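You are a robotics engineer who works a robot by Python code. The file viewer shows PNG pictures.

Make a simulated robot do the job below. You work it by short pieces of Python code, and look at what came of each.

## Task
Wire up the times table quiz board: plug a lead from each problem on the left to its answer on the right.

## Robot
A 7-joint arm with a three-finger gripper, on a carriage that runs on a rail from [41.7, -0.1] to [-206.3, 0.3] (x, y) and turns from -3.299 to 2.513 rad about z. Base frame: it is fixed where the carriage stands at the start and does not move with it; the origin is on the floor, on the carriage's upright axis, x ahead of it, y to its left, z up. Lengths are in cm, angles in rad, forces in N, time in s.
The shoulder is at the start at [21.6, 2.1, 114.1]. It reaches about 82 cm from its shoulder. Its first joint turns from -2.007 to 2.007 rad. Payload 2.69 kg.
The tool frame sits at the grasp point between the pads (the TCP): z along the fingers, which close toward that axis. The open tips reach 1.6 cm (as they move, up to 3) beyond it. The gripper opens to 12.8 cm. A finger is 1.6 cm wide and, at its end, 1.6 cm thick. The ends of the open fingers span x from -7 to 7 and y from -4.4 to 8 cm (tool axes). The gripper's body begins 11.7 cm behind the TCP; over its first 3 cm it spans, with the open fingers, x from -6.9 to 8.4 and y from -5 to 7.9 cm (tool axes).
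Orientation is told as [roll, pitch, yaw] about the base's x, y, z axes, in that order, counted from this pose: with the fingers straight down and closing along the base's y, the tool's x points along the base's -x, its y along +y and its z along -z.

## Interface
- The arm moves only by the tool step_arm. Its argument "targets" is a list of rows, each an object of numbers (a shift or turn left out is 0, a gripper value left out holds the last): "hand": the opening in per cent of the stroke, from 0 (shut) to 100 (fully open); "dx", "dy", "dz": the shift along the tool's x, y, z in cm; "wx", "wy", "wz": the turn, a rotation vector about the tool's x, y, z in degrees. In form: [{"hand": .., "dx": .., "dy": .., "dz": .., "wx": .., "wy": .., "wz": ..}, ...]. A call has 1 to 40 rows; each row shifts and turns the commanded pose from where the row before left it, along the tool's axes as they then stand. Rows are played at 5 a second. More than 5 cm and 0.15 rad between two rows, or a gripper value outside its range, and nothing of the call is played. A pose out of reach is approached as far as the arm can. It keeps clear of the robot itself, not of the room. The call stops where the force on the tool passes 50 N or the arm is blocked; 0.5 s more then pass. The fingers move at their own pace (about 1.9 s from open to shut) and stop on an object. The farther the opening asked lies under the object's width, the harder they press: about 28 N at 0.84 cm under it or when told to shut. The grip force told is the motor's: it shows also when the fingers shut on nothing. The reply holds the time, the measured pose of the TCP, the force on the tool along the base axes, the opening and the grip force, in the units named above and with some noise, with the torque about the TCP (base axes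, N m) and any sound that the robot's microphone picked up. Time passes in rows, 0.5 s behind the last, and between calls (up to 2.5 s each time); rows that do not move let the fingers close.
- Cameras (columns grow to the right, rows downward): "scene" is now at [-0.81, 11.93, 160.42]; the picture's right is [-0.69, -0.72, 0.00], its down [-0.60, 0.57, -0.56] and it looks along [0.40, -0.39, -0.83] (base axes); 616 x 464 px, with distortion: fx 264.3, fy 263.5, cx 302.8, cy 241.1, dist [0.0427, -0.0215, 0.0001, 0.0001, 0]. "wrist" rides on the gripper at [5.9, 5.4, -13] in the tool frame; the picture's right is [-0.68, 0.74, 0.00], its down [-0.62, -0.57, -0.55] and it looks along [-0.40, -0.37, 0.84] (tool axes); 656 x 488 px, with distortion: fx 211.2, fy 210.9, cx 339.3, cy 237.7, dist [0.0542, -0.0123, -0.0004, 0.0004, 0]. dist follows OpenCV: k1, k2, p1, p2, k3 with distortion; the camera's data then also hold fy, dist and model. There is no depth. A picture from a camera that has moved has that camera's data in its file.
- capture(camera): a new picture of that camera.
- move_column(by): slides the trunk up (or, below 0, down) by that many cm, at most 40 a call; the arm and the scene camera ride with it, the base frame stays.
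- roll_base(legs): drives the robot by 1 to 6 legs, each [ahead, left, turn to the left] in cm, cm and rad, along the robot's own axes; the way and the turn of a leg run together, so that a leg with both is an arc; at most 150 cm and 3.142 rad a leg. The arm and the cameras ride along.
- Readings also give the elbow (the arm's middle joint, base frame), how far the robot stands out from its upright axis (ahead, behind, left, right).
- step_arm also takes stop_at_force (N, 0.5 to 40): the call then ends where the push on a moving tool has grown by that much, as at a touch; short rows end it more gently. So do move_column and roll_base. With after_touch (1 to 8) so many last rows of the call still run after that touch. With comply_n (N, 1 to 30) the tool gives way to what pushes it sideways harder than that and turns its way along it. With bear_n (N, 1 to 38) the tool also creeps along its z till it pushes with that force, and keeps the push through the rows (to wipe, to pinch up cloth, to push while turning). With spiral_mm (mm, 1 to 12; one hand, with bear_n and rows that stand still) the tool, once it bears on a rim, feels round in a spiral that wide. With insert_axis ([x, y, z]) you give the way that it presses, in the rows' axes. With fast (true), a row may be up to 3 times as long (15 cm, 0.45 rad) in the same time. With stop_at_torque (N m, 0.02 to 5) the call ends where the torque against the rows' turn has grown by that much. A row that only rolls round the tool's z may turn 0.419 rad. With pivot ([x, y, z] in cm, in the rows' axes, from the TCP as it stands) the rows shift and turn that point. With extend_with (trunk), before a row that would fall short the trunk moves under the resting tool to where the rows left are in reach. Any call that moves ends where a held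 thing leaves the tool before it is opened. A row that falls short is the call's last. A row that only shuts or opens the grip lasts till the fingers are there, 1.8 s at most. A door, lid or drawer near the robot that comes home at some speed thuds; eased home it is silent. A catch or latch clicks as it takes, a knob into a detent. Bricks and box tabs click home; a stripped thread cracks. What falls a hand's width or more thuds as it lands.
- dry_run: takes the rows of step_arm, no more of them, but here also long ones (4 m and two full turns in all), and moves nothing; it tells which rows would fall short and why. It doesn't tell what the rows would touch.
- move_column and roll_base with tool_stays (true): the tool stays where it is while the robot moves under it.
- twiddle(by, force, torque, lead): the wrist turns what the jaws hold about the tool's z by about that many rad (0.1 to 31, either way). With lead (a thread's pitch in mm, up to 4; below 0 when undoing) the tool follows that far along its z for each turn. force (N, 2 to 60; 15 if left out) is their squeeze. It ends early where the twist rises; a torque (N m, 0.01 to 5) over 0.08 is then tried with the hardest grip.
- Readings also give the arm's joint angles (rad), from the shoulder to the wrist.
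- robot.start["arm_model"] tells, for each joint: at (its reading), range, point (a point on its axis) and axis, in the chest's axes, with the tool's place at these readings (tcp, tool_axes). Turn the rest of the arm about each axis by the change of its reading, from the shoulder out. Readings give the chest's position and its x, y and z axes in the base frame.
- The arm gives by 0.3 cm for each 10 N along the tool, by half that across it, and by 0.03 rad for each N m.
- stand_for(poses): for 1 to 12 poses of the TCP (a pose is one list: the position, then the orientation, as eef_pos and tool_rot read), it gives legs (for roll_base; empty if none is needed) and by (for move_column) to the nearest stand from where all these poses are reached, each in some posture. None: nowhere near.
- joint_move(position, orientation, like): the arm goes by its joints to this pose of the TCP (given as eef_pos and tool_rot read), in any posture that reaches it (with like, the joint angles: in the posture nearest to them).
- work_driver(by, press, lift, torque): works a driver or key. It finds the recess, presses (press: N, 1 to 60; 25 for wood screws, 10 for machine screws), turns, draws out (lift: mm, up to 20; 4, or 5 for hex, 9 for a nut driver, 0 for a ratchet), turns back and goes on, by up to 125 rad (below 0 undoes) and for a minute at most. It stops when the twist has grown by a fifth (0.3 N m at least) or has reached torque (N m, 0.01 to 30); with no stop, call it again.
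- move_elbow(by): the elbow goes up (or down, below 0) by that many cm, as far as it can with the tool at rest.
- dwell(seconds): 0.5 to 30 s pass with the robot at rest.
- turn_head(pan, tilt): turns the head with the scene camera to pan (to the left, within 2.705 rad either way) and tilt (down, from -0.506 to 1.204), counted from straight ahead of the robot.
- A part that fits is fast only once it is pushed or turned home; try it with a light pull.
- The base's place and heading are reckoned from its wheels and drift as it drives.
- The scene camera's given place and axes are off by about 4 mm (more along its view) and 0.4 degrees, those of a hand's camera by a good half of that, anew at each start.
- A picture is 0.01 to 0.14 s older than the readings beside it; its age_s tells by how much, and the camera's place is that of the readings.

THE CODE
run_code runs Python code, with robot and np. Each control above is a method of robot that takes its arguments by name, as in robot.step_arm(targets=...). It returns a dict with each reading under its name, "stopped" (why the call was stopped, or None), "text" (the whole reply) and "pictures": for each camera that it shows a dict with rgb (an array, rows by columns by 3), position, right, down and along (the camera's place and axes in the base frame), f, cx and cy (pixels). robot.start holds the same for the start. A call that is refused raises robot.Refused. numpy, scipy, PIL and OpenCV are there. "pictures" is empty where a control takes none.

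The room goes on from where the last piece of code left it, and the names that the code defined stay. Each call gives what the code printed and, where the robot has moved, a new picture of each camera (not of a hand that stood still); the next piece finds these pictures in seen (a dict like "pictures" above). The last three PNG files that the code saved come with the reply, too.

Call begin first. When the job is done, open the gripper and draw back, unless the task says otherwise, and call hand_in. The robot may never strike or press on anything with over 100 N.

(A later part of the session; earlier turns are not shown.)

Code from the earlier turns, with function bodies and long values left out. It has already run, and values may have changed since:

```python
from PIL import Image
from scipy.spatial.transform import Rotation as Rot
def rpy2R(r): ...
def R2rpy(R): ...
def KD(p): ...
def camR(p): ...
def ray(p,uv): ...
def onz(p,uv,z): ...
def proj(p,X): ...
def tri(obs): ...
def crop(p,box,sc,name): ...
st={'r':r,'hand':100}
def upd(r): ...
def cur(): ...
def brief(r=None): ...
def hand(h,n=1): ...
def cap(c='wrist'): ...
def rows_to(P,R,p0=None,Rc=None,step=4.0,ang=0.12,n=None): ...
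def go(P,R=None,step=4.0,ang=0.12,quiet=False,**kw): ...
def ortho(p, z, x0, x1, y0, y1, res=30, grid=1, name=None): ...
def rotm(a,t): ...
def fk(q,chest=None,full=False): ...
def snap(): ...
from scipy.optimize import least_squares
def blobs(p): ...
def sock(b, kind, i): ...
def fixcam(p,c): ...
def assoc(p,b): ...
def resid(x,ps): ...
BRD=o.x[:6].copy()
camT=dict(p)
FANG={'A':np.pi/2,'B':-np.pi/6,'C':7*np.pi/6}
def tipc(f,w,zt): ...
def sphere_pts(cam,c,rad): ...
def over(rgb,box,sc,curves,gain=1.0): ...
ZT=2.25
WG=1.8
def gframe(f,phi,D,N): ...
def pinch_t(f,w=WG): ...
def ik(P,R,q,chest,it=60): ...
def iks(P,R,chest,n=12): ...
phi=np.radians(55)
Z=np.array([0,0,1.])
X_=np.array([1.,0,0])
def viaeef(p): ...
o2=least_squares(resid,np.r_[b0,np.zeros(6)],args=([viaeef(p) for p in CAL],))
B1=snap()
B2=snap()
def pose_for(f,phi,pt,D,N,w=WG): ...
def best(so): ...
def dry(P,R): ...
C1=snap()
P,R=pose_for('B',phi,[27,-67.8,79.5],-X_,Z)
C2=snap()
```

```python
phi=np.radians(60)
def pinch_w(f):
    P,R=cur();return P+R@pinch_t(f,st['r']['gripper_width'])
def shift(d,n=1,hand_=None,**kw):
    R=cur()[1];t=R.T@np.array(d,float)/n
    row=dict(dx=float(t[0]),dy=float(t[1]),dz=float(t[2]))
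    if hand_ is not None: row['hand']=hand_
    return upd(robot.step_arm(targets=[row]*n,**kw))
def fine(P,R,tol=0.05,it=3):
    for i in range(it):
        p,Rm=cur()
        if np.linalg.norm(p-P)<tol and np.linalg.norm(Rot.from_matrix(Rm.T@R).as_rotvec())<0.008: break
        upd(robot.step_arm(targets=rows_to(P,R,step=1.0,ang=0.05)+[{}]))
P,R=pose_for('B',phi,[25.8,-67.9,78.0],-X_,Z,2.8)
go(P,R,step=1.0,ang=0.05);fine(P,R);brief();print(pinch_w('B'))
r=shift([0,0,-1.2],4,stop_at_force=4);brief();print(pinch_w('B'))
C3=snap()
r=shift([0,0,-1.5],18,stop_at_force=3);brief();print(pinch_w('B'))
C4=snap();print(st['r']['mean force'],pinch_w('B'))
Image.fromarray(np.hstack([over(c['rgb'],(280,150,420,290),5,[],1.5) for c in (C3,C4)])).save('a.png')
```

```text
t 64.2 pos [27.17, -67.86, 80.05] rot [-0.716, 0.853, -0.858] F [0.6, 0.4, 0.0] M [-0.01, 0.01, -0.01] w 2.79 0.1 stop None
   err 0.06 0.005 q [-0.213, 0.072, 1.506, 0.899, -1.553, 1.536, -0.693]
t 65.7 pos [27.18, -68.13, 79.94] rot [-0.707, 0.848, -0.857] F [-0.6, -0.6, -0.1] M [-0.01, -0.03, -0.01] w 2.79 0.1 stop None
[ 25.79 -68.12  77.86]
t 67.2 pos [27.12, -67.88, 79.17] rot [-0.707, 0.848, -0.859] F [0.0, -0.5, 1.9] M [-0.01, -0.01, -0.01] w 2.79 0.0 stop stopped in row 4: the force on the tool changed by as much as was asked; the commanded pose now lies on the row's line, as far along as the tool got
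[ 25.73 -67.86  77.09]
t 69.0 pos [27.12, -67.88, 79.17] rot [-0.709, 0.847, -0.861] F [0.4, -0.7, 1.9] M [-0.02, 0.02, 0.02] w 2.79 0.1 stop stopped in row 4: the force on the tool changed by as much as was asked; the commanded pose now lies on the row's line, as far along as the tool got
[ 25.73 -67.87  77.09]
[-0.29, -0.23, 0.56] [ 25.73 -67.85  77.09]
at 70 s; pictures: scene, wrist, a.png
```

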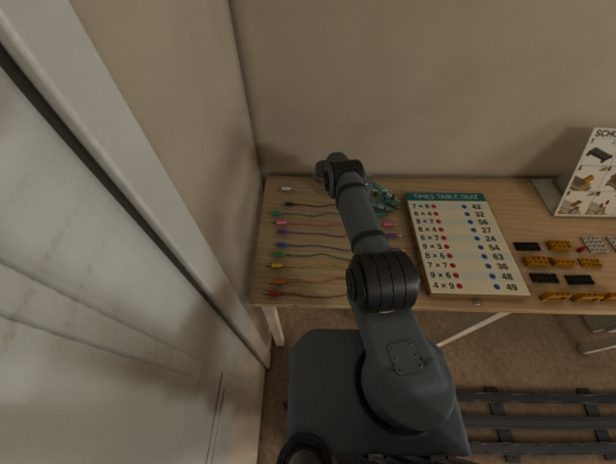

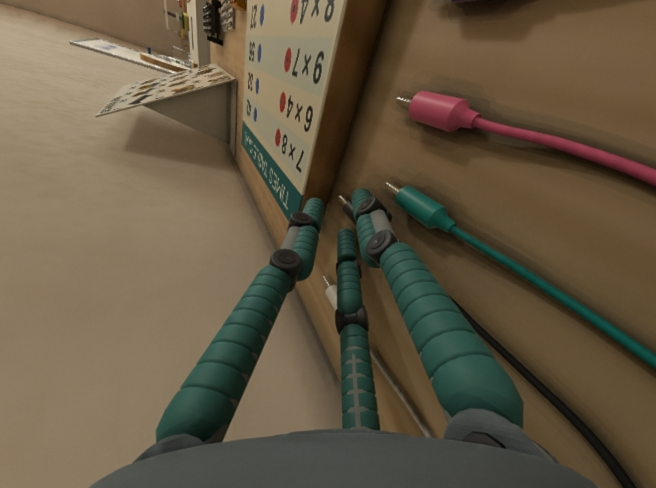

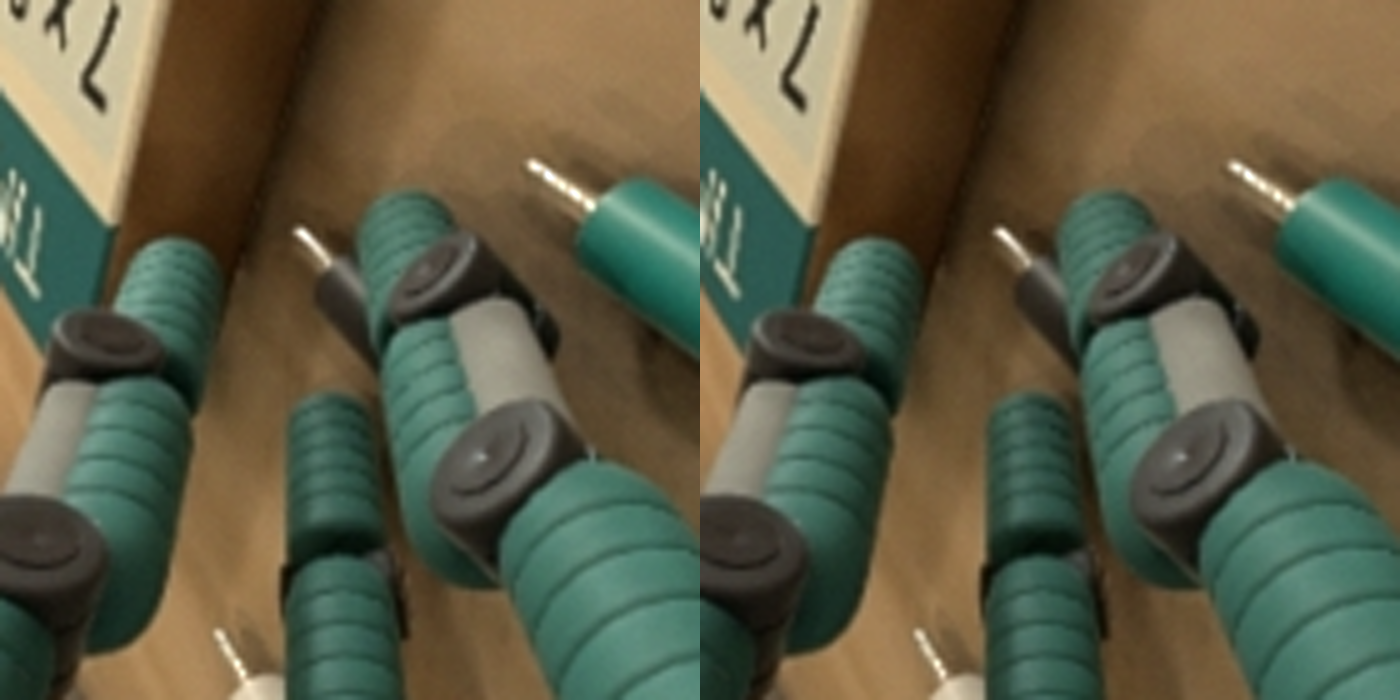

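```python
print(tri([(viaeef(C4),(386.3,182.5)),(viaeef(C2),(390,178.7)),(viaeef(B1),(308,204.5)),(viaeef(B2),(154,97.5))]))
print(tri([(C4,(386.3,182.5)),(C2,(390,178.7)),(B1,(308,204.5)),(B2,(154,97.5))]))
print(tri([(C4,(397,98)),(C2,(399,106)),(B1,(280,193)),(B2,(138,48))]))
Image.fromarray(np.vstack([np.hstack([ortho(c,zz,19,35,-70,-57,res=25) for c in (B1,B2,C1,C4)]) for zz in (75.7,76.3,76.9)])).save('a.png')
```

```text
(array([ 26.23, -64.28,  75.5 ]), [0.05, 0.12, 0.13, 0.12])
(array([ 26.39, -64.25,  75.8 ]), [0.12, 0.08, 0.07, 0.11])
(array([ 24.72, -59.4 ,  76.37]), [0.05, 0.1, 0.1, 0.14])
at 70 s; pictures: a.png
```

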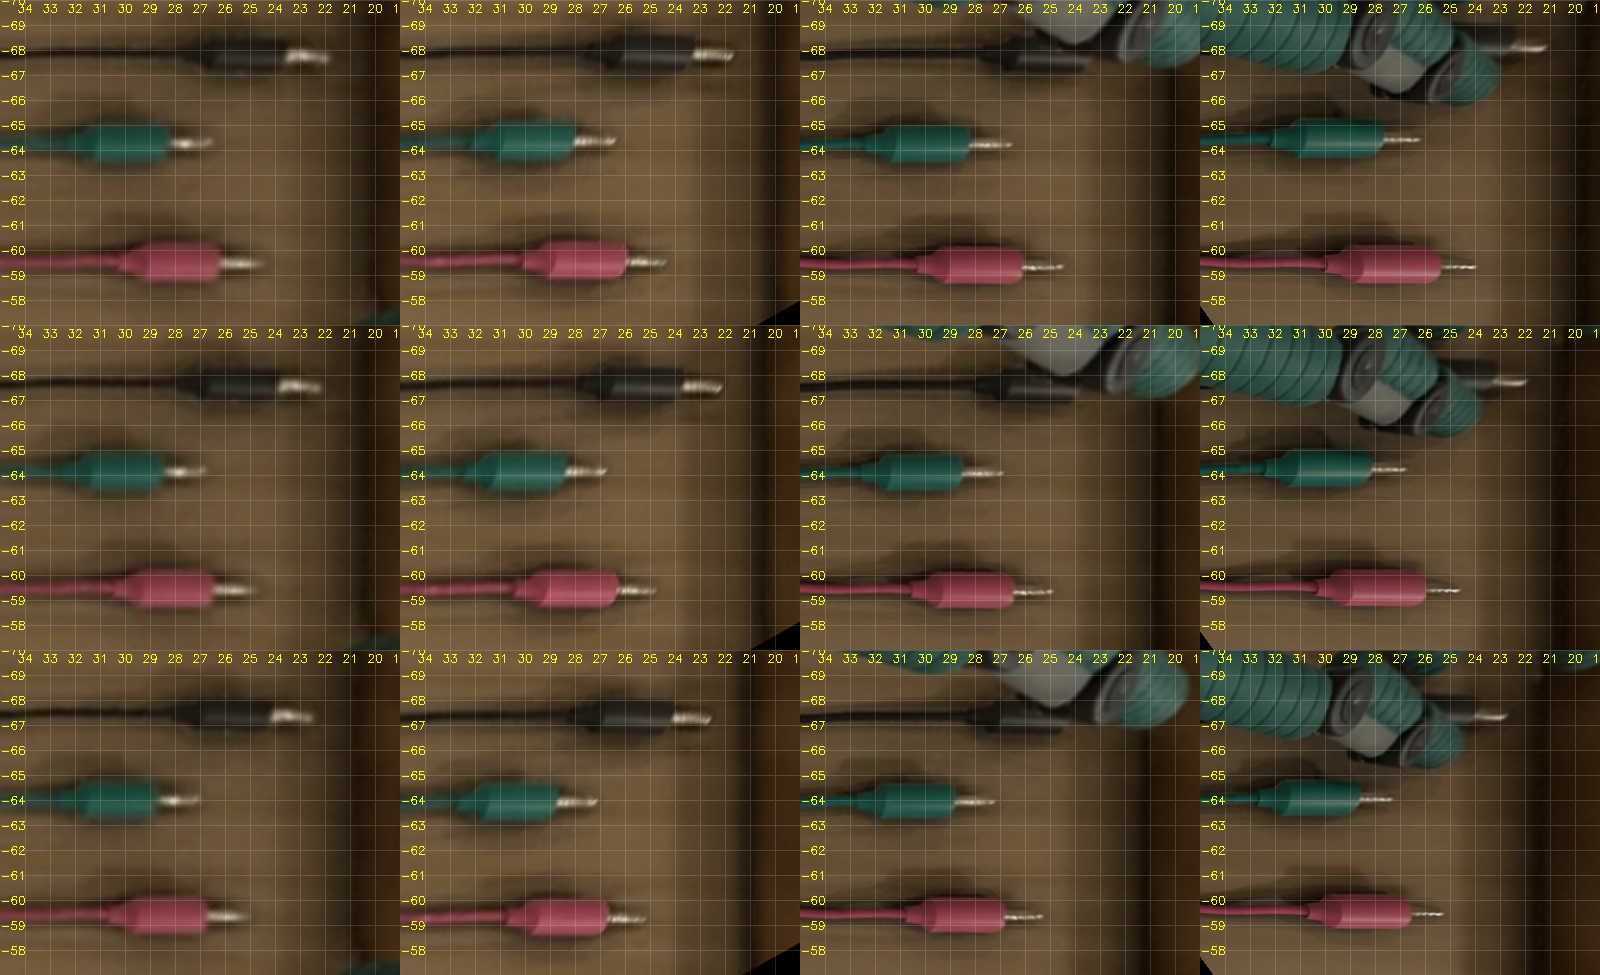

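```python
ZP=76.9
shift([0,0,0.4],2)
P,R=pose_for('B',phi,[26.55,-67.4,77.5],-X_,Z,2.8)
go(P,R,step=0.4);C5=snap();print(pinch_w('B'))
Image.fromarray(np.vstack([np.hstack([ortho(c,ZP,21,33,-69,-57.5,res=60) for c in (viaeef(C1),viaeef(C5))])])).save('a.png')
```

```text
t 71.4 pos [28.1, -67.42, 79.45] rot [-0.717, 0.851, -0.858] F [-0.7, -0.4, 0.0] M [-0.01, -0.01, -0.02] w 2.79 0.0 stop None
   err 0.2 0.004 q [-0.223, 0.065, 1.511, 0.92, -1.55, 1.531, -0.661]
[ 26.64 -67.4   77.38]
at 72 s; pictures: scene, wrist, a.png
```

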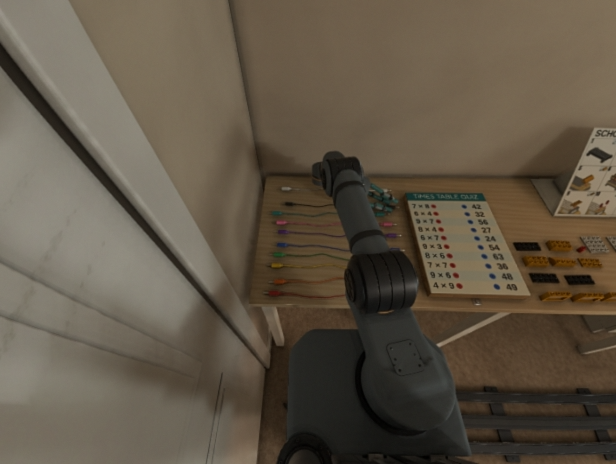

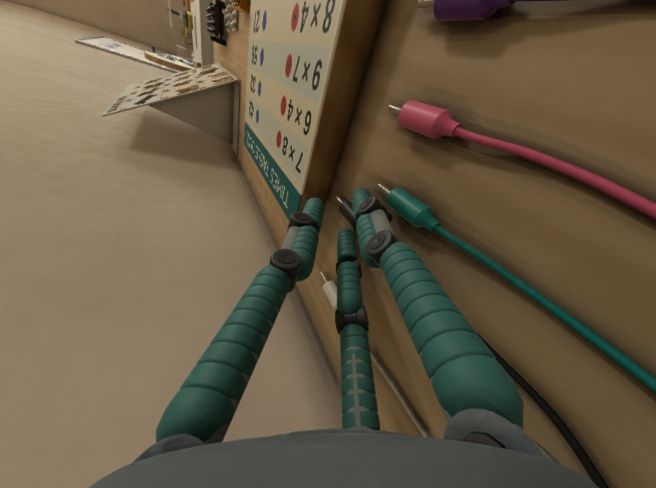

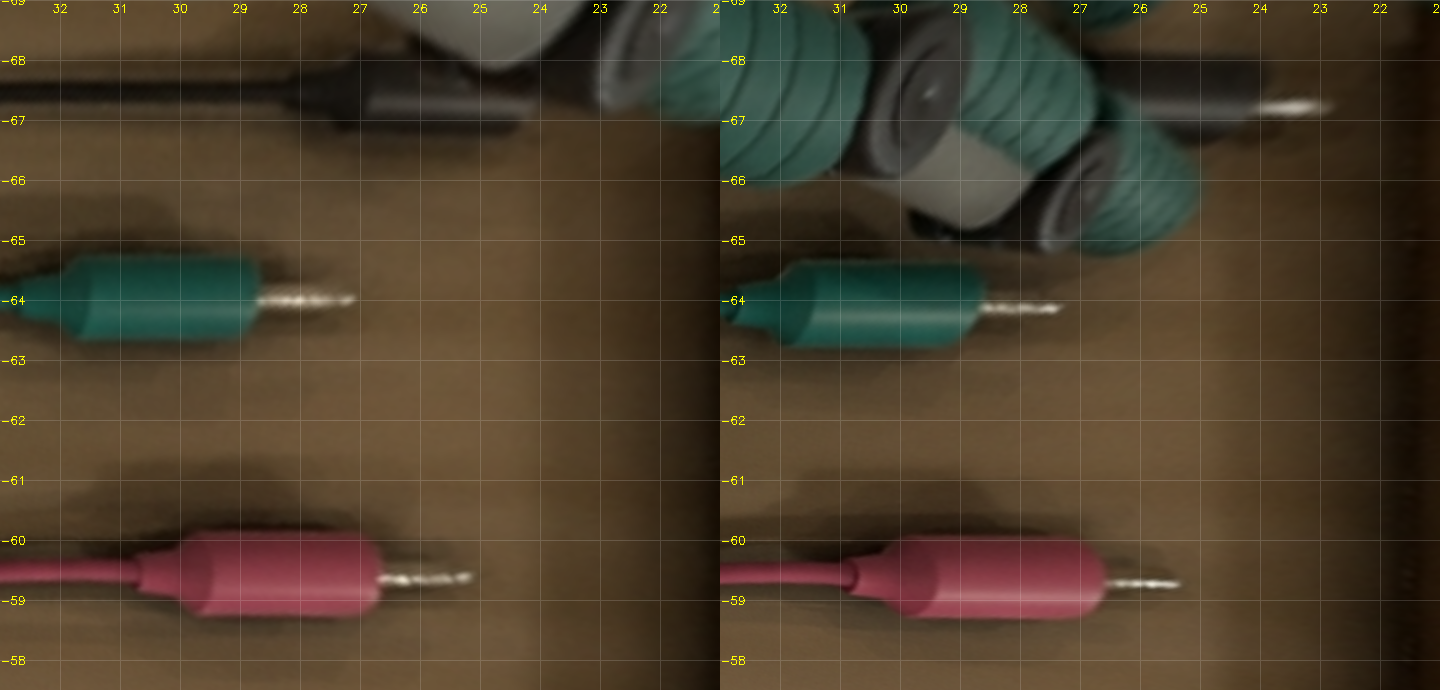

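```python
shift([0.3,0.05,-0.1],1)
hand(17);brief();print(pinch_w('B'))
r=shift([0,0,-0.8],12,stop_at_force=2.5);brief();print(pinch_w('B'))
hand(12);brief();print(pinch_w('B'));C6=snap()
hand(6);brief();print(pinch_w('B'));C7=snap();print(st['r']['mean force'])
Image.fromarray(np.hstack([over(c['rgb'],(280,150,420,290),5,[],1.5) for c in (C6,C7)])).save('a.png')
```

```text
t 73.0 pos [28.22, -67.46, 79.35] rot [-0.719, 0.853, -0.856] F [0.1, -0.2, -0.4] M [0.03, 0.01, -0.01] w 2.21 0.1 stop None
[ 26.74 -67.46  77.41]
t 75.5 pos [28.3, -67.47, 78.9] rot [-0.717, 0.852, -0.859] F [0.2, 0.2, 0.6] M [-0.03, 0.03, -0.03] w 2.21 0.0 stop stopped in row 10: the force on the tool changed by as much as was asked; the commanded pose now lies on the row's line, as far along as the tool got
[ 26.82 -67.47  76.96]
t 76.0 pos [28.31, -67.47, 78.89] rot [-0.717, 0.852, -0.859] F [1.0, 0.2, -0.1] M [0.02, -0.01, 0.01] w 1.79 6.5 stop None
[ 26.78 -67.47  77.04]
t 77.2 pos [28.3, -67.47, 78.9] rot [-0.717, 0.852, -0.859] F [0.8, -0.3, -0.6] M [0.0, -0.04, 0.0] w 1.79 27.3 stop None
[ 26.77 -67.47  77.05]
[0.21, 0.03, 0.49]
at 78 s; pictures: scene, wrist, a.png
```

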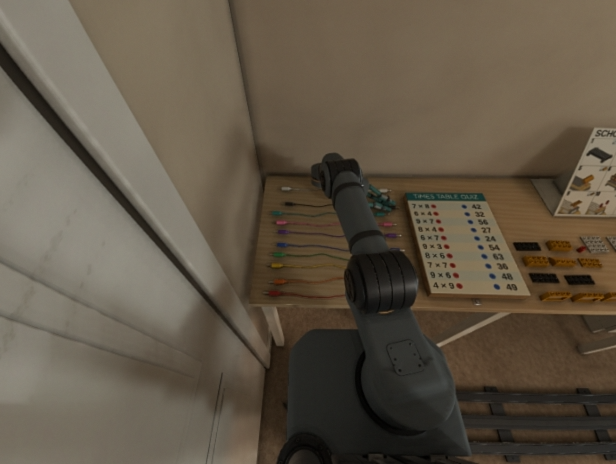

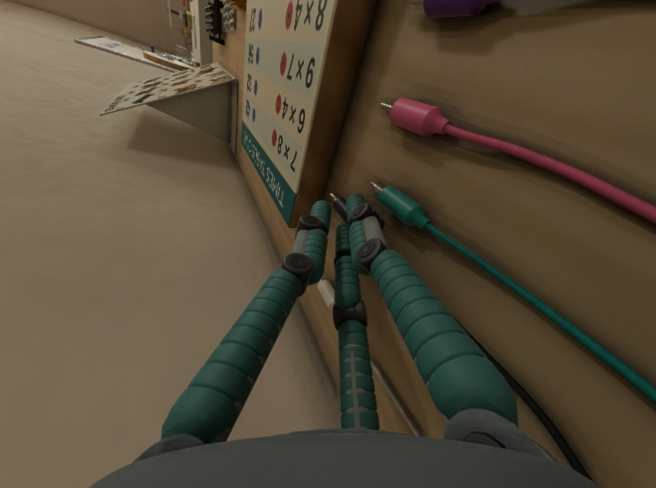

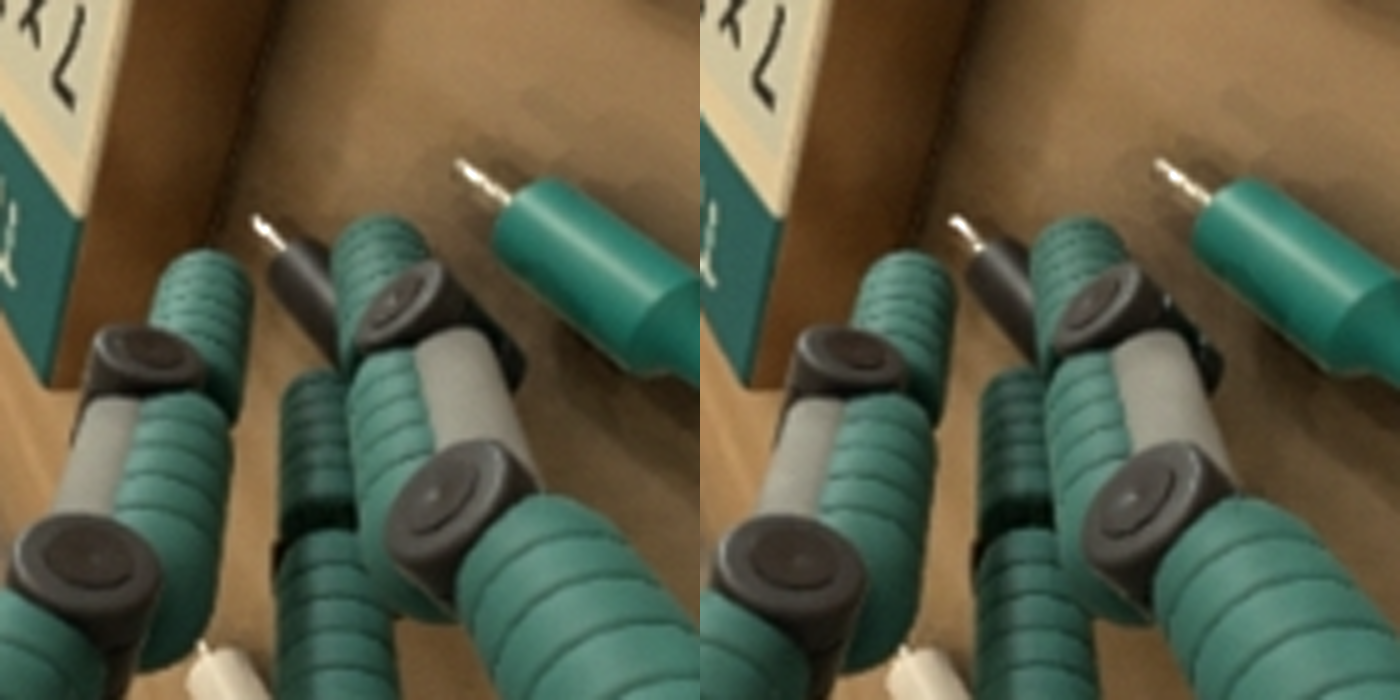

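```python
shift([0,0,2],4);brief();D1=snap()
shift([0,0,9],5);brief();D2=snap()
upd(robot.dwell(seconds=5));brief();D3=snap()
Image.fromarray(np.hstack([over(c['rgb'],(300,170,390,260),6,[],1.5) for c in (D1,D2,D3)])).save('a.png')
```

```text
t 79.0 pos [28.33, -67.33, 81.07] rot [-0.718, 0.851, -0.856] F [0.4, -0.1, -0.1] M [-0.03, -0.01, 0.0] w 1.79 26.7 stop None
t 81.1 pos [28.26, -67.46, 89.8] rot [-0.717, 0.854, -0.858] F [-0.3, 0.5, -0.3] M [0.02, -0.04, -0.01] w 1.79 26.9 stop None
t 86.7 pos [28.26, -67.47, 89.78] rot [-0.717, 0.852, -0.858] F [0.2, -0.2, -0.1] M [-0.01, 0.01, 0.02] w 1.79 26.8 stop None
at 87 s; pictures: scene, wrist, a.png
```

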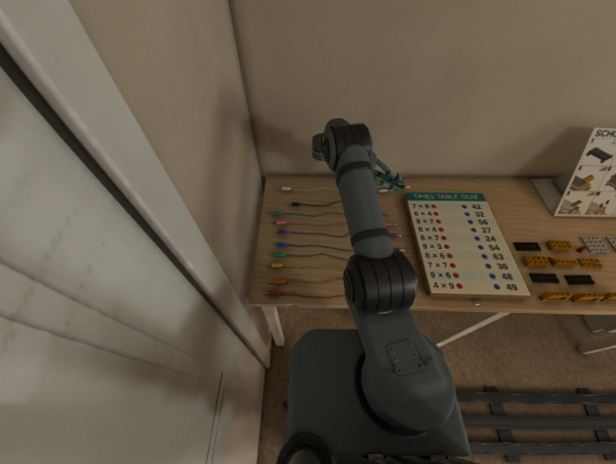

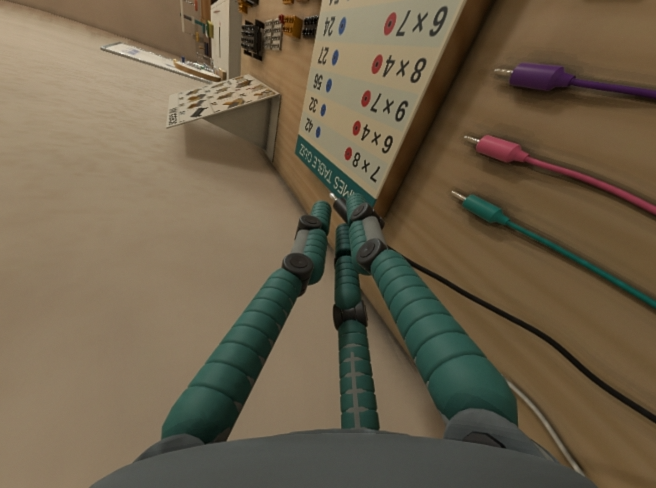

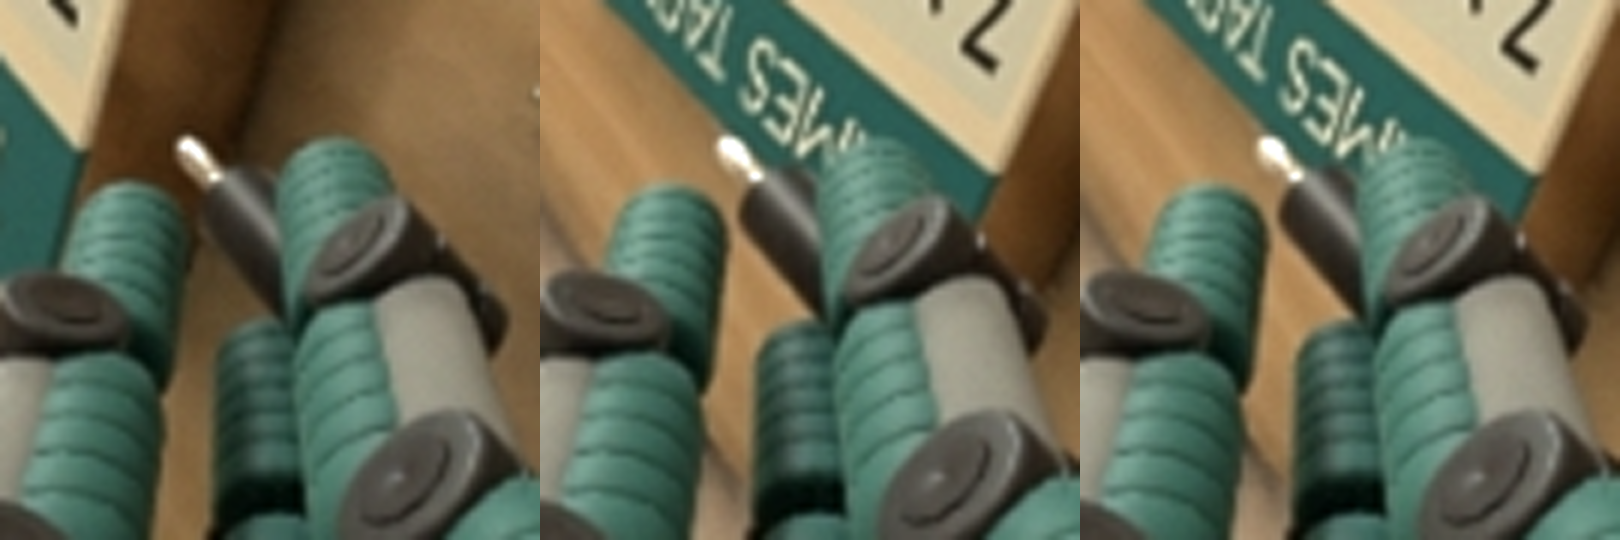

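```python
def tilt_R(f,phi,a,D0,yaw=0):
    # plug pitched down by a from the level direction D0
    D0=rotm([0,0,1],yaw)@np.array(D0,float)
    return gframe(f,phi,np.cos(a)*D0-np.sin(a)*Z,np.sin(a)*D0+np.cos(a)*Z)
def gop(f,pt,R,step=2.5,ang=0.09,quiet=False,**kw):
    # move the pinch point on a straight line
    pv=pinch_t(f);p0,Rc=cur()
    rows=rows_to(np.array(pt,float),R,p0+Rc@pv,Rc,step=step,ang=ang)
    for i in range(0,len(rows),40):
        r=upd(robot.step_arm(targets=rows[i:i+40],pivot=[float(v) for v in pv],**kw))
        if r['stopped']: break
    p,Rm=cur();e=np.linalg.norm(p+Rm@pv-pt);ea=np.linalg.norm(Rot.from_matrix(Rm.T@R).as_rotvec())
    if not quiet or r['stopped'] or e>0.5: brief();print('   err',round(e,2),round(ea,3),'q',r['joint angles'])
    return r
def base_x(x,stay=False,**kw):
    d=x-st['r']['robot x, y, heading'][0];h=st['r']['robot x, y, heading'][2]
    r=upd(robot.roll_base(legs=[[float(d*np.cos(h)),float(-d*np.sin(h)),0]],tool_stays=stay,**kw))
    print('base',r['robot x, y, heading'],r['eef_pos'],r['stopped'],r['joint angles']);return r
print(tri([(viaeef(D3),(167,127)),(viaeef(C2),(74,111))]),tri([(viaeef(D3),(277,94)),(viaeef(C2),(222,73))]),tri([(viaeef(D3),(274,164)),(viaeef(C2),(222,150))]))
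gop('B',[27,-66,88],tilt_R('B',phi,np.radians(45),-X_))
base_x(25,True)
gop('B',[22,-66,88],tilt_R('B',phi,np.radians(75),-X_))
```

```text
(array([-30.23, -78.51, 101.77]), [0.04, 0.04]) (array([-41.63, -65.31,  74.2 ]), [0.01, 0.01]) (array([-23.33, -80.39,  78.24]), [0.53, 0.53])
t 89.5 pos [26.85, -66.05, 90.57] rot [-0.138, 0.221, -0.537] F [-0.1, 0.7, -0.4] M [0.01, 0.02, -0.03] w 1.79 27.3 stop None
   err 0.21 0.007 q [0.026, 0.133, 0.812, 1.349, -0.62, 1.124, -1.325]
base [24.77, -0.34, -1.558] [27.1, -65.84, 90.55] None [-0.166, 0.033, 0.826, 1.319, -0.644, 1.244, -1.094]
t 95.1 pos [20.64, -66.06, 90.0] rot [0.133, -0.23, -0.539] F [0.1, 1.4, -0.8] M [-0.02, 0.02, -0.04] w 1.77 26.9 stop None
   err 0.1 0.004 q [0.152, 0.073, 0.853, 1.288, -0.056, 1.265, -1.765]
at 95 s; pictures: scene, wrist
```

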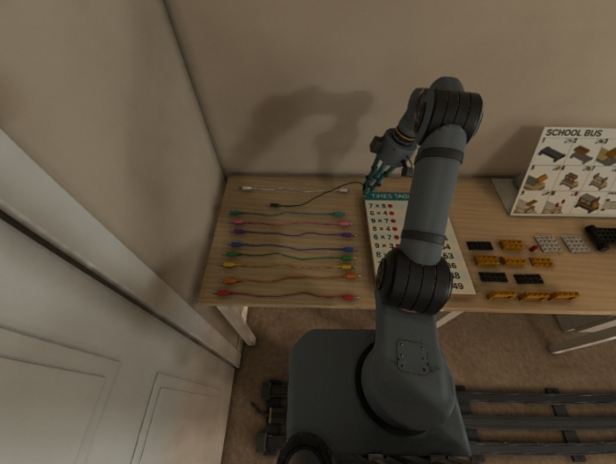

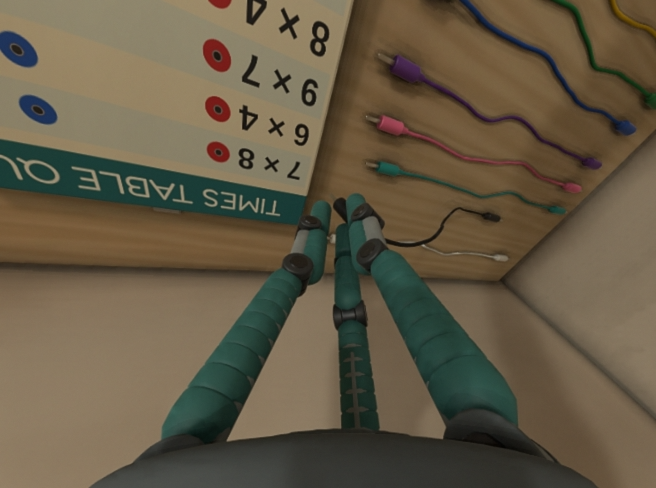

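```python
def plug_curves(cam,T,D,col=(0,255,0)):
    T=np.array(T,float);D=np.array(D,float);D=D/np.linalg.norm(D)
    v=T-3*D-np.array(cam['position']);a=np.cross(D,v);a/=np.linalg.norm(a);b=np.cross(D,a)
    t=np.linspace(0,2*np.pi,30);cs=[]
    for s_,rad in[(1.8,0.66),(4.6,0.66)]:
        cs.append((proj(cam,T-s_*D+rad*(np.outer(np.cos(t),a)+np.outer(np.sin(t),b))),col))
    for sg in(1,-1):
        cs.append((proj(cam,[T,T-0.2*D+sg*0.2*a,T-1.8*D+sg*0.2*a]),col))
        cs.append((proj(cam,[T-1.8*D+sg*0.66*a,T-4.6*D+sg*0.66*a]),col))
        cs.append((proj(cam,[T-4.6*D+sg*0.45*a,T-5.6*D+sg*0.3*a]),col))
    return cs
def uvec(f): return np.array([np.cos(FANG[f]),np.sin(FANG[f]),0])
def plug_t(f,ph,L,du=0,dl=0):
    D=np.sin(ph)*Z+np.cos(ph)*uvec(f);Nn=-np.cos(ph)*Z+np.sin(ph)*uvec(f)
    return pinch_t(f)+L*D+du*Nn+dl*np.cross(Z,uvec(f)),D
camT=fixcam(camT,o2.x[6:])
E1=snap()
Image.fromarray(np.vstack([np.hstack([over(c['rgb'],(300,170,410,270),6,cs,1.5) for c in (D3,E1)]) for cs in([],plug_curves(camT,*plug_t('B',phi,4.0,-0.1))+[(sphere_pts(camT,tipc(f,1.79,ZT),0.8),(255,0,0)) for f in 'ABC'])])).save('a.png')
crop(cap('scene'),(260,140,420,240),6,'b.png')
```

```text
at 96 s; pictures: scene, wrist, a.png, b.png
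```

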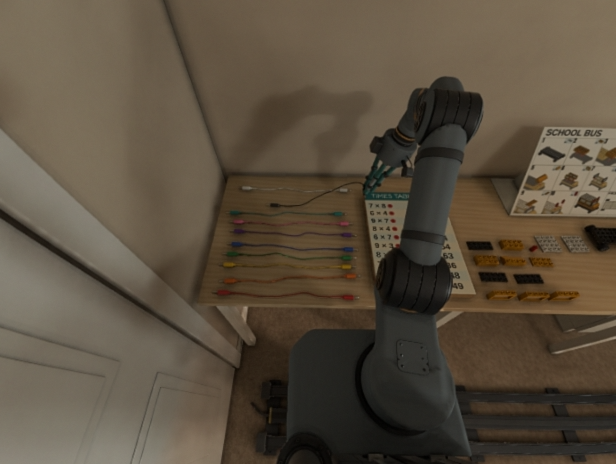

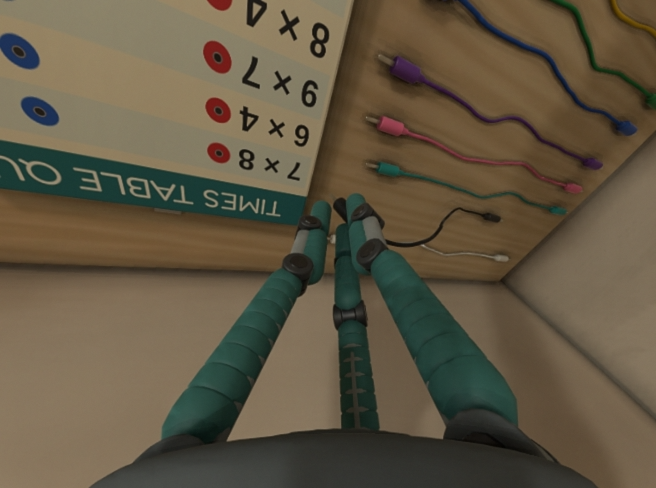

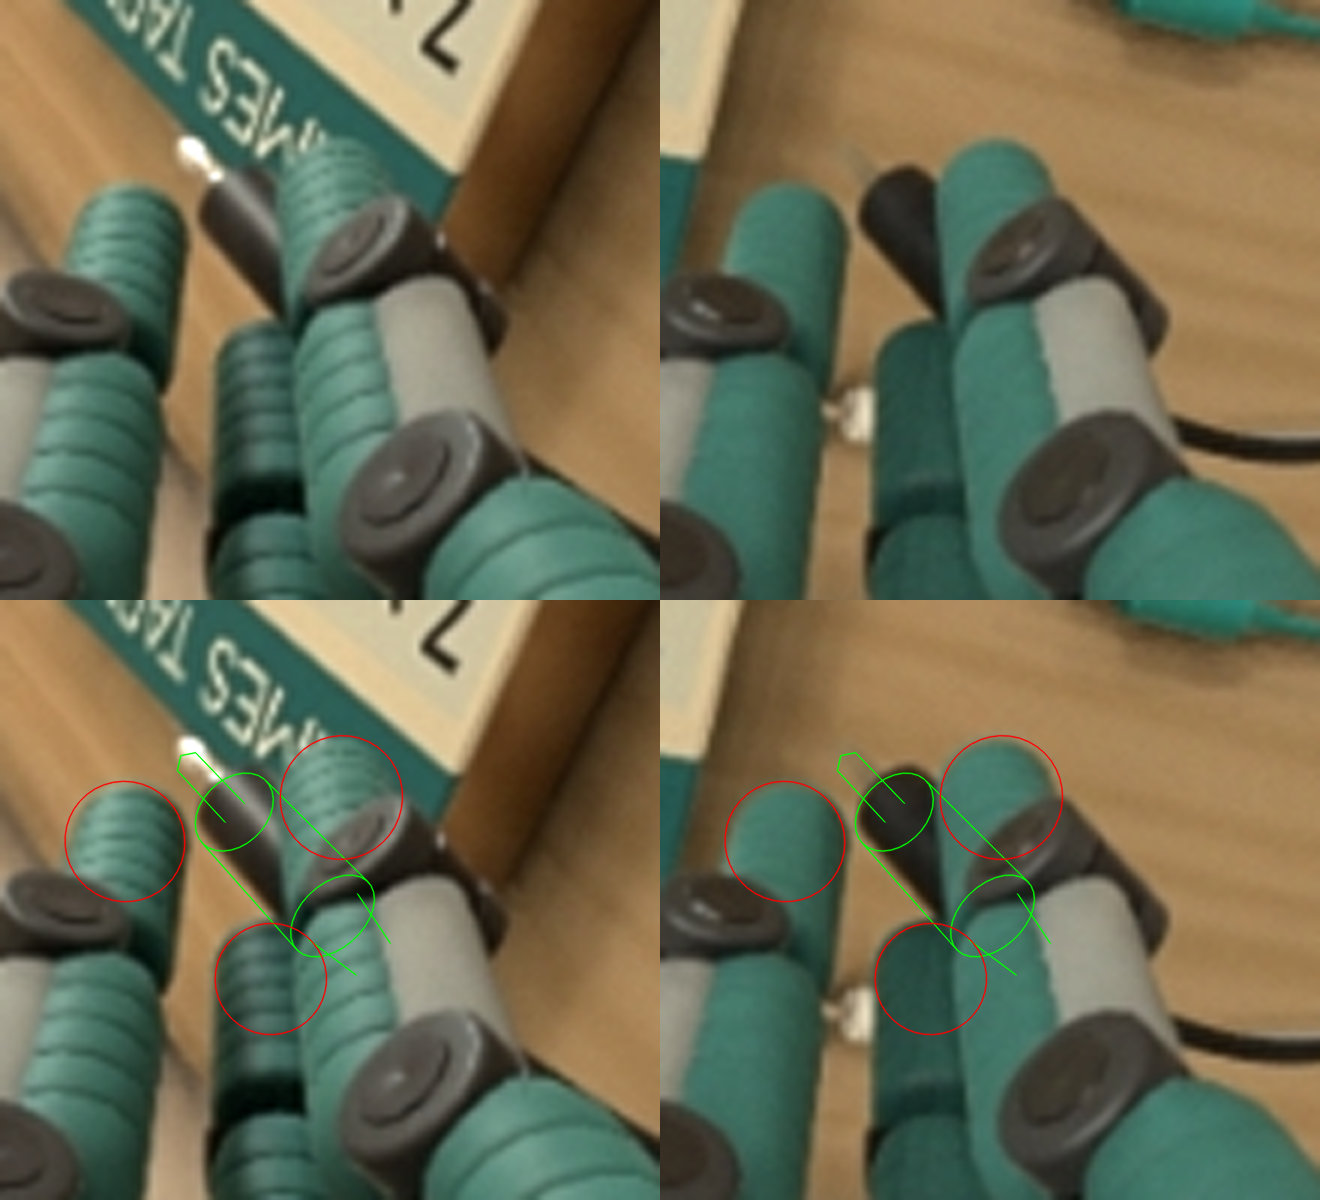

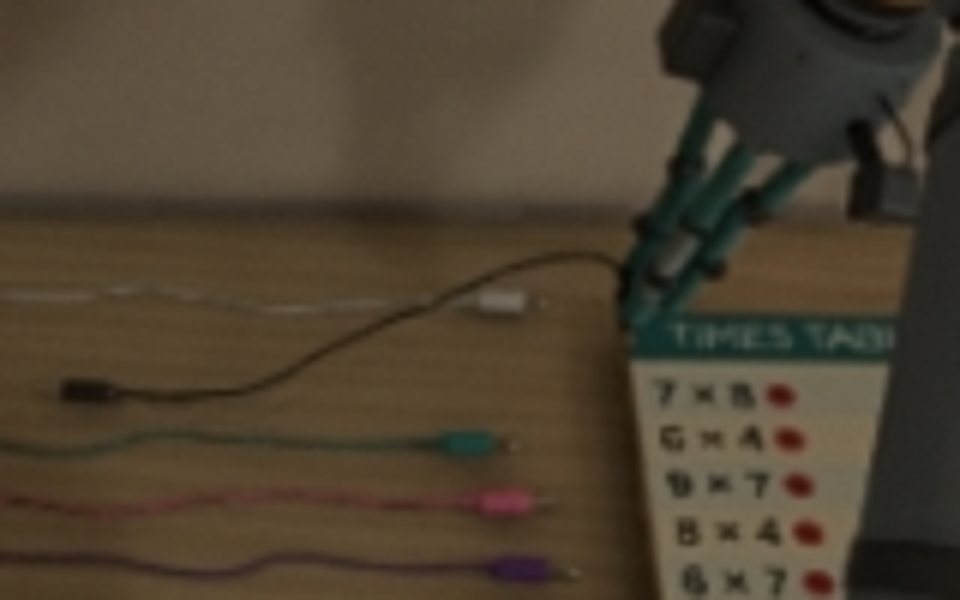

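```python
Ri=tilt_R('B',phi,np.pi/2,-X_)
gop('B',[20,-66.1,86],Ri)
base_x(5)
gop('B',[0.3,-66.1,85],Ri,step=1.5)
E2=snap();E2['bl']=blobs(viaeef(E2));print([(k,np.round(X[:2],2).tolist(),round(rad,2)) for k,uv,X,rad in E2['bl']])
Image.fromarray(over(E2['rgb'],(270,130,410,270),7,plug_curves(camT,*plug_t('B',phi,4.15,-0.1)),1.3)).save('a.png')
```

```text
t 96.8 pos [18.03, -66.15, 87.56] rot [0.281, -0.445, -0.582] F [0.9, 0.4, 0.6] M [0.03, -0.02, 0.0] w 1.77 27.0 stop None
   err 0.12 0.007 q [0.297, 0.066, 1.054, 1.094, 0.091, 1.47, -2.059]
base [5.34, -0.06, -1.563] [-1.79, -66.07, 87.57] None [0.295, 0.068, 1.049, 1.101, 0.091, 1.464, -2.058]
t 99.6 pos [-1.49, -66.04, 86.69] rot [0.28, -0.447, -0.588] F [0.2, 0.0, 0.7] M [0.01, 0.0, -0.02] w 1.8 27.3 stop None
   err 0.19 0.001 q [0.29, 0.073, 1.061, 1.124, 0.117, 1.424, -2.059]
[('r', [11.38, -52.04], np.float64(0.84)), ('r', [11.36, -55.57], np.float64(0.83)), ('r', [11.34, -59.08], np.float64(0.81)), ('r', [11.31, -62.6], np.float64(0.81)), ('r', [11.3, -66.12], np.float64(0.79)), ('b', [0.3, -55.55], np.float64(0.86)), ('b', [0.29, -59.07], np.float64(0.85)), ('b', [0.27, -62.59], np.float64(0.83)), ('b', [0.27, -66.13], np.float64(0.85))]
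at 100 s; pictures: scene, wrist, a.png
```

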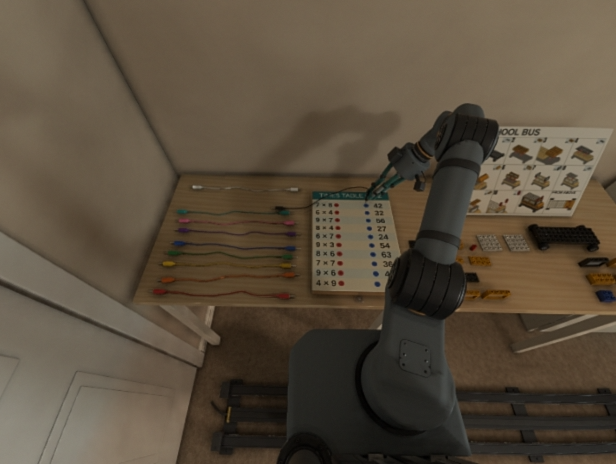

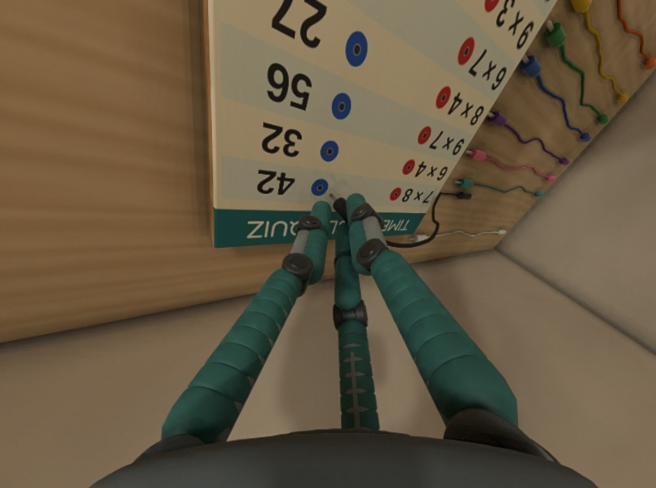

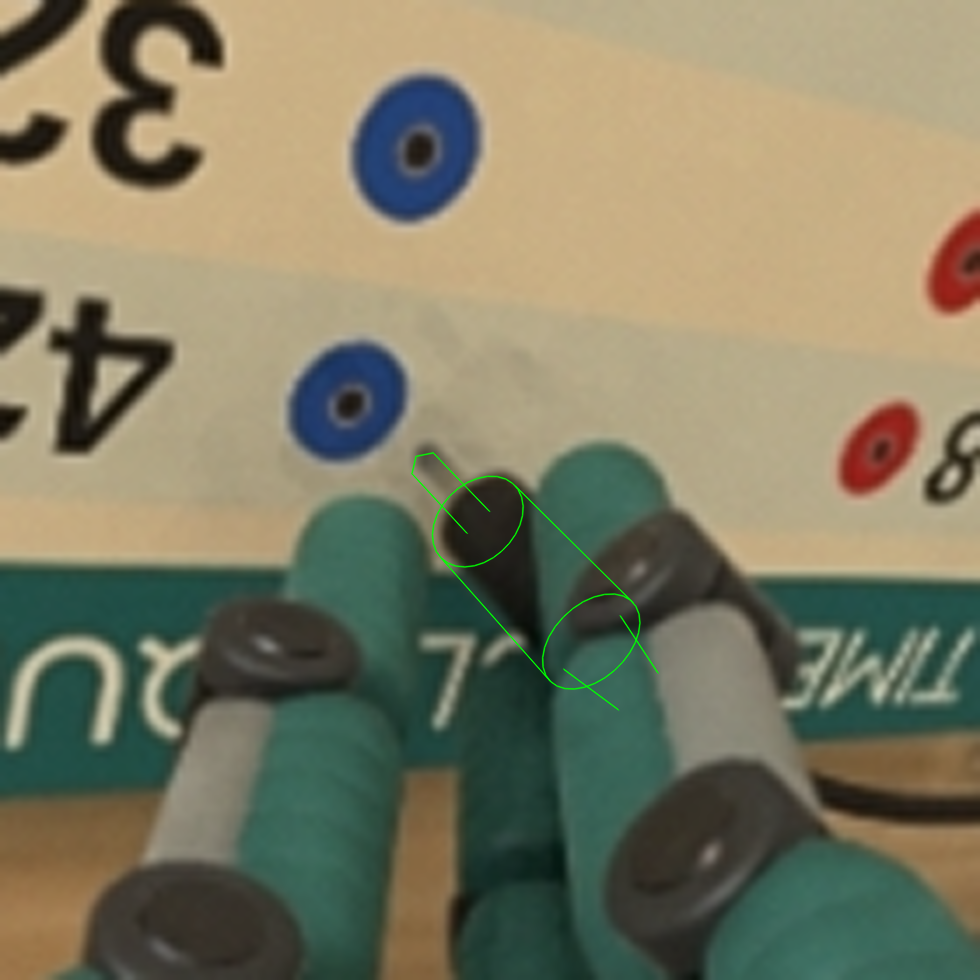

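```python
def regboard(p,verbose=False):
    q=viaeef(p);q['bl']=blobs(q);a=assoc(q,BRD)
    def f(x):
        b=np.r_[BRD[:4]+x,3.5,11.0]
        return np.r_[(proj(q,[sock(b,k,i) for k,i,uv in a])-np.array([uv for k,i,uv in a])).ravel(),x[2]/0.3*0.4,x[3]/0.005*0.4]
    o=least_squares(f,np.zeros(4),loss='soft_l1',f_scale=0.4)
    b=np.r_[BRD[:4]+o.x,3.5,11.0]
    if verbose: print('board',np.round(o.x,3).tolist(),len(a),'rms',round(float(np.sqrt(np.mean(o.fun**2))),2))
    return b,a
def locate(p,kind,i,verbose=True):
    b,a=regboard(p,verbose);S=sock(b,kind,i)
    for k,j,uv in a:
        if k==kind and j==i:
            S2=onz(viaeef(p),uv,b[2])
            if np.linalg.norm(S2-S)<0.12: S=(S+S2)/2
    return S
def tip_t(f,uv,L):
    o_,d=ray(camT,uv);T,D=plug_t(f,phi,L);return o_+d*((T-o_)@D)/(d@D)
TT=tip_t('B',(329.8,194.0),4.1);print(TT,plug_t('B',phi,4.1,-0.1))
S=locate(E2,'b',0);print(S,E2['P']+E2['R']@TT)
shift(S+[0,0,0.4]-(E2['P']+E2['R']@TT),4)
E3=snap();S=locate(E3,'b',0);print(S,E3['P']+E3['R']@TT)
def showtip(p,S,TT,sc=12,half=28):
    c=proj(camT,TT)[0];x,y=int(c[0]),int(c[1]);q=viaeef(p);Tw=p['P']+p['R']@TT
    t=np.linspace(0,2*np.pi,30);circ=np.c_[np.cos(t),np.sin(t),0*t]
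    cs=[(proj(q,S+0.85*circ),(255,255,0)),(proj(q,np.array([Tw[0],Tw[1],S[2]])+0.2*circ),(0,255,0)),(proj(q,[Tw,[Tw[0],Tw[1],S[2]]]),(0,255,0))]
    return over(p['rgb'],(x-half,y-half,x+half,y+half),sc,cs,1.4)
Image.fromarray(showtip(E3,S,TT)).save('a.png')
```

```text
[ 0.99 -0.45  5.87] (array([ 0.96, -0.56,  5.85]), array([ 0.43, -0.25,  0.87]))
board [-0.008, 0.001, 0.106, 0.001] 9 rms 0.09
[  0.21 -66.08  79.3 ] [  0.53 -65.98  80.92]
board [-0.161, 0.032, 0.074, 0.004] 9 rms 0.14
[  0.1  -66.06  79.27] [  0.11 -66.07  79.66]
at 102 s; pictures: scene, wrist, a.png
```

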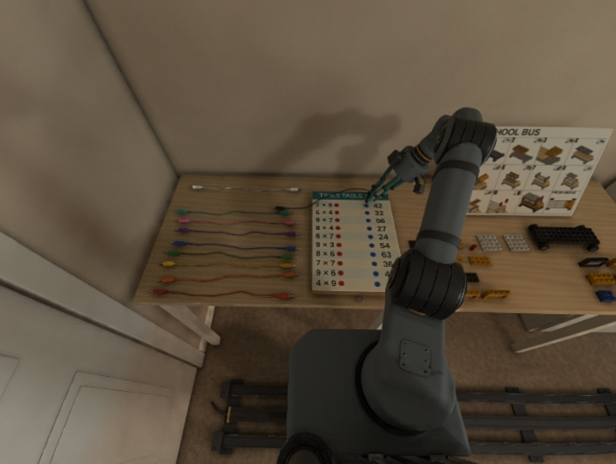

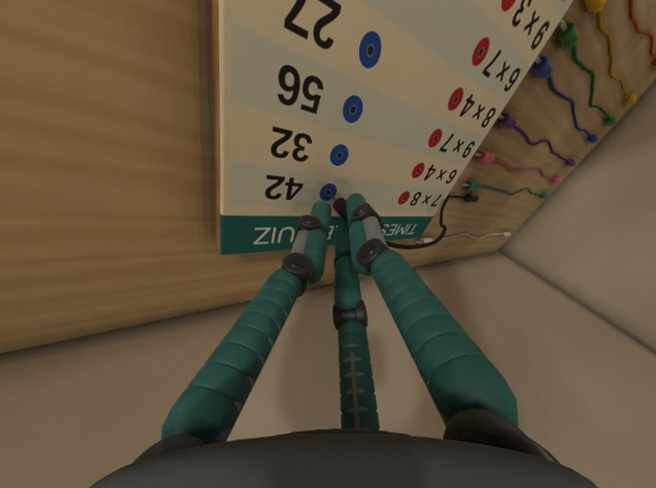

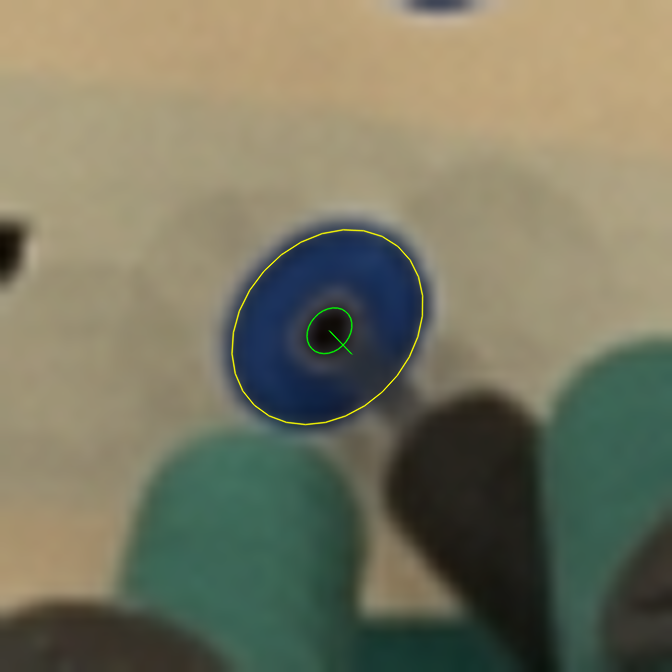

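```python
def tipw(): 
    P,R=cur();return P+R@TT
def down(dz,n=2):
    R=cur()[1];t=R.T@np.array([0,0,-dz])/n
    r=upd(robot.step_arm(targets=[dict(dx=float(t[0]),dy=float(t[1]),dz=float(t[2]))]*n+[{},{},{}]))
    extra=[l for l in r['text'].split('\n') if ':' not in l or 'sound' in l or 'hear' in l or 'micro' in l]
    print(np.round(tipw()-S,2),r.get('mean force'),r['moment'],r['gripper_width'],r['stopped'] or '',extra or '');return r
for i in range(7):
    r=down(0.2)
    if r['mean force'][2]>5: break
E4=snap();Image.fromarray(showtip(E4,S,TT)).save('a.png')
```

```text
[0.01 0.03 0.3 ] [0.16, 0.1, 2.0] [-0.01, -0.03, 0.0] 1.76  
[0.   0.04 0.29] [-0.33, -0.17, 6.38] [-0.01, -0.13, 0.0] 1.76
at 105 s; pictures: scene, wrist, a.png
```

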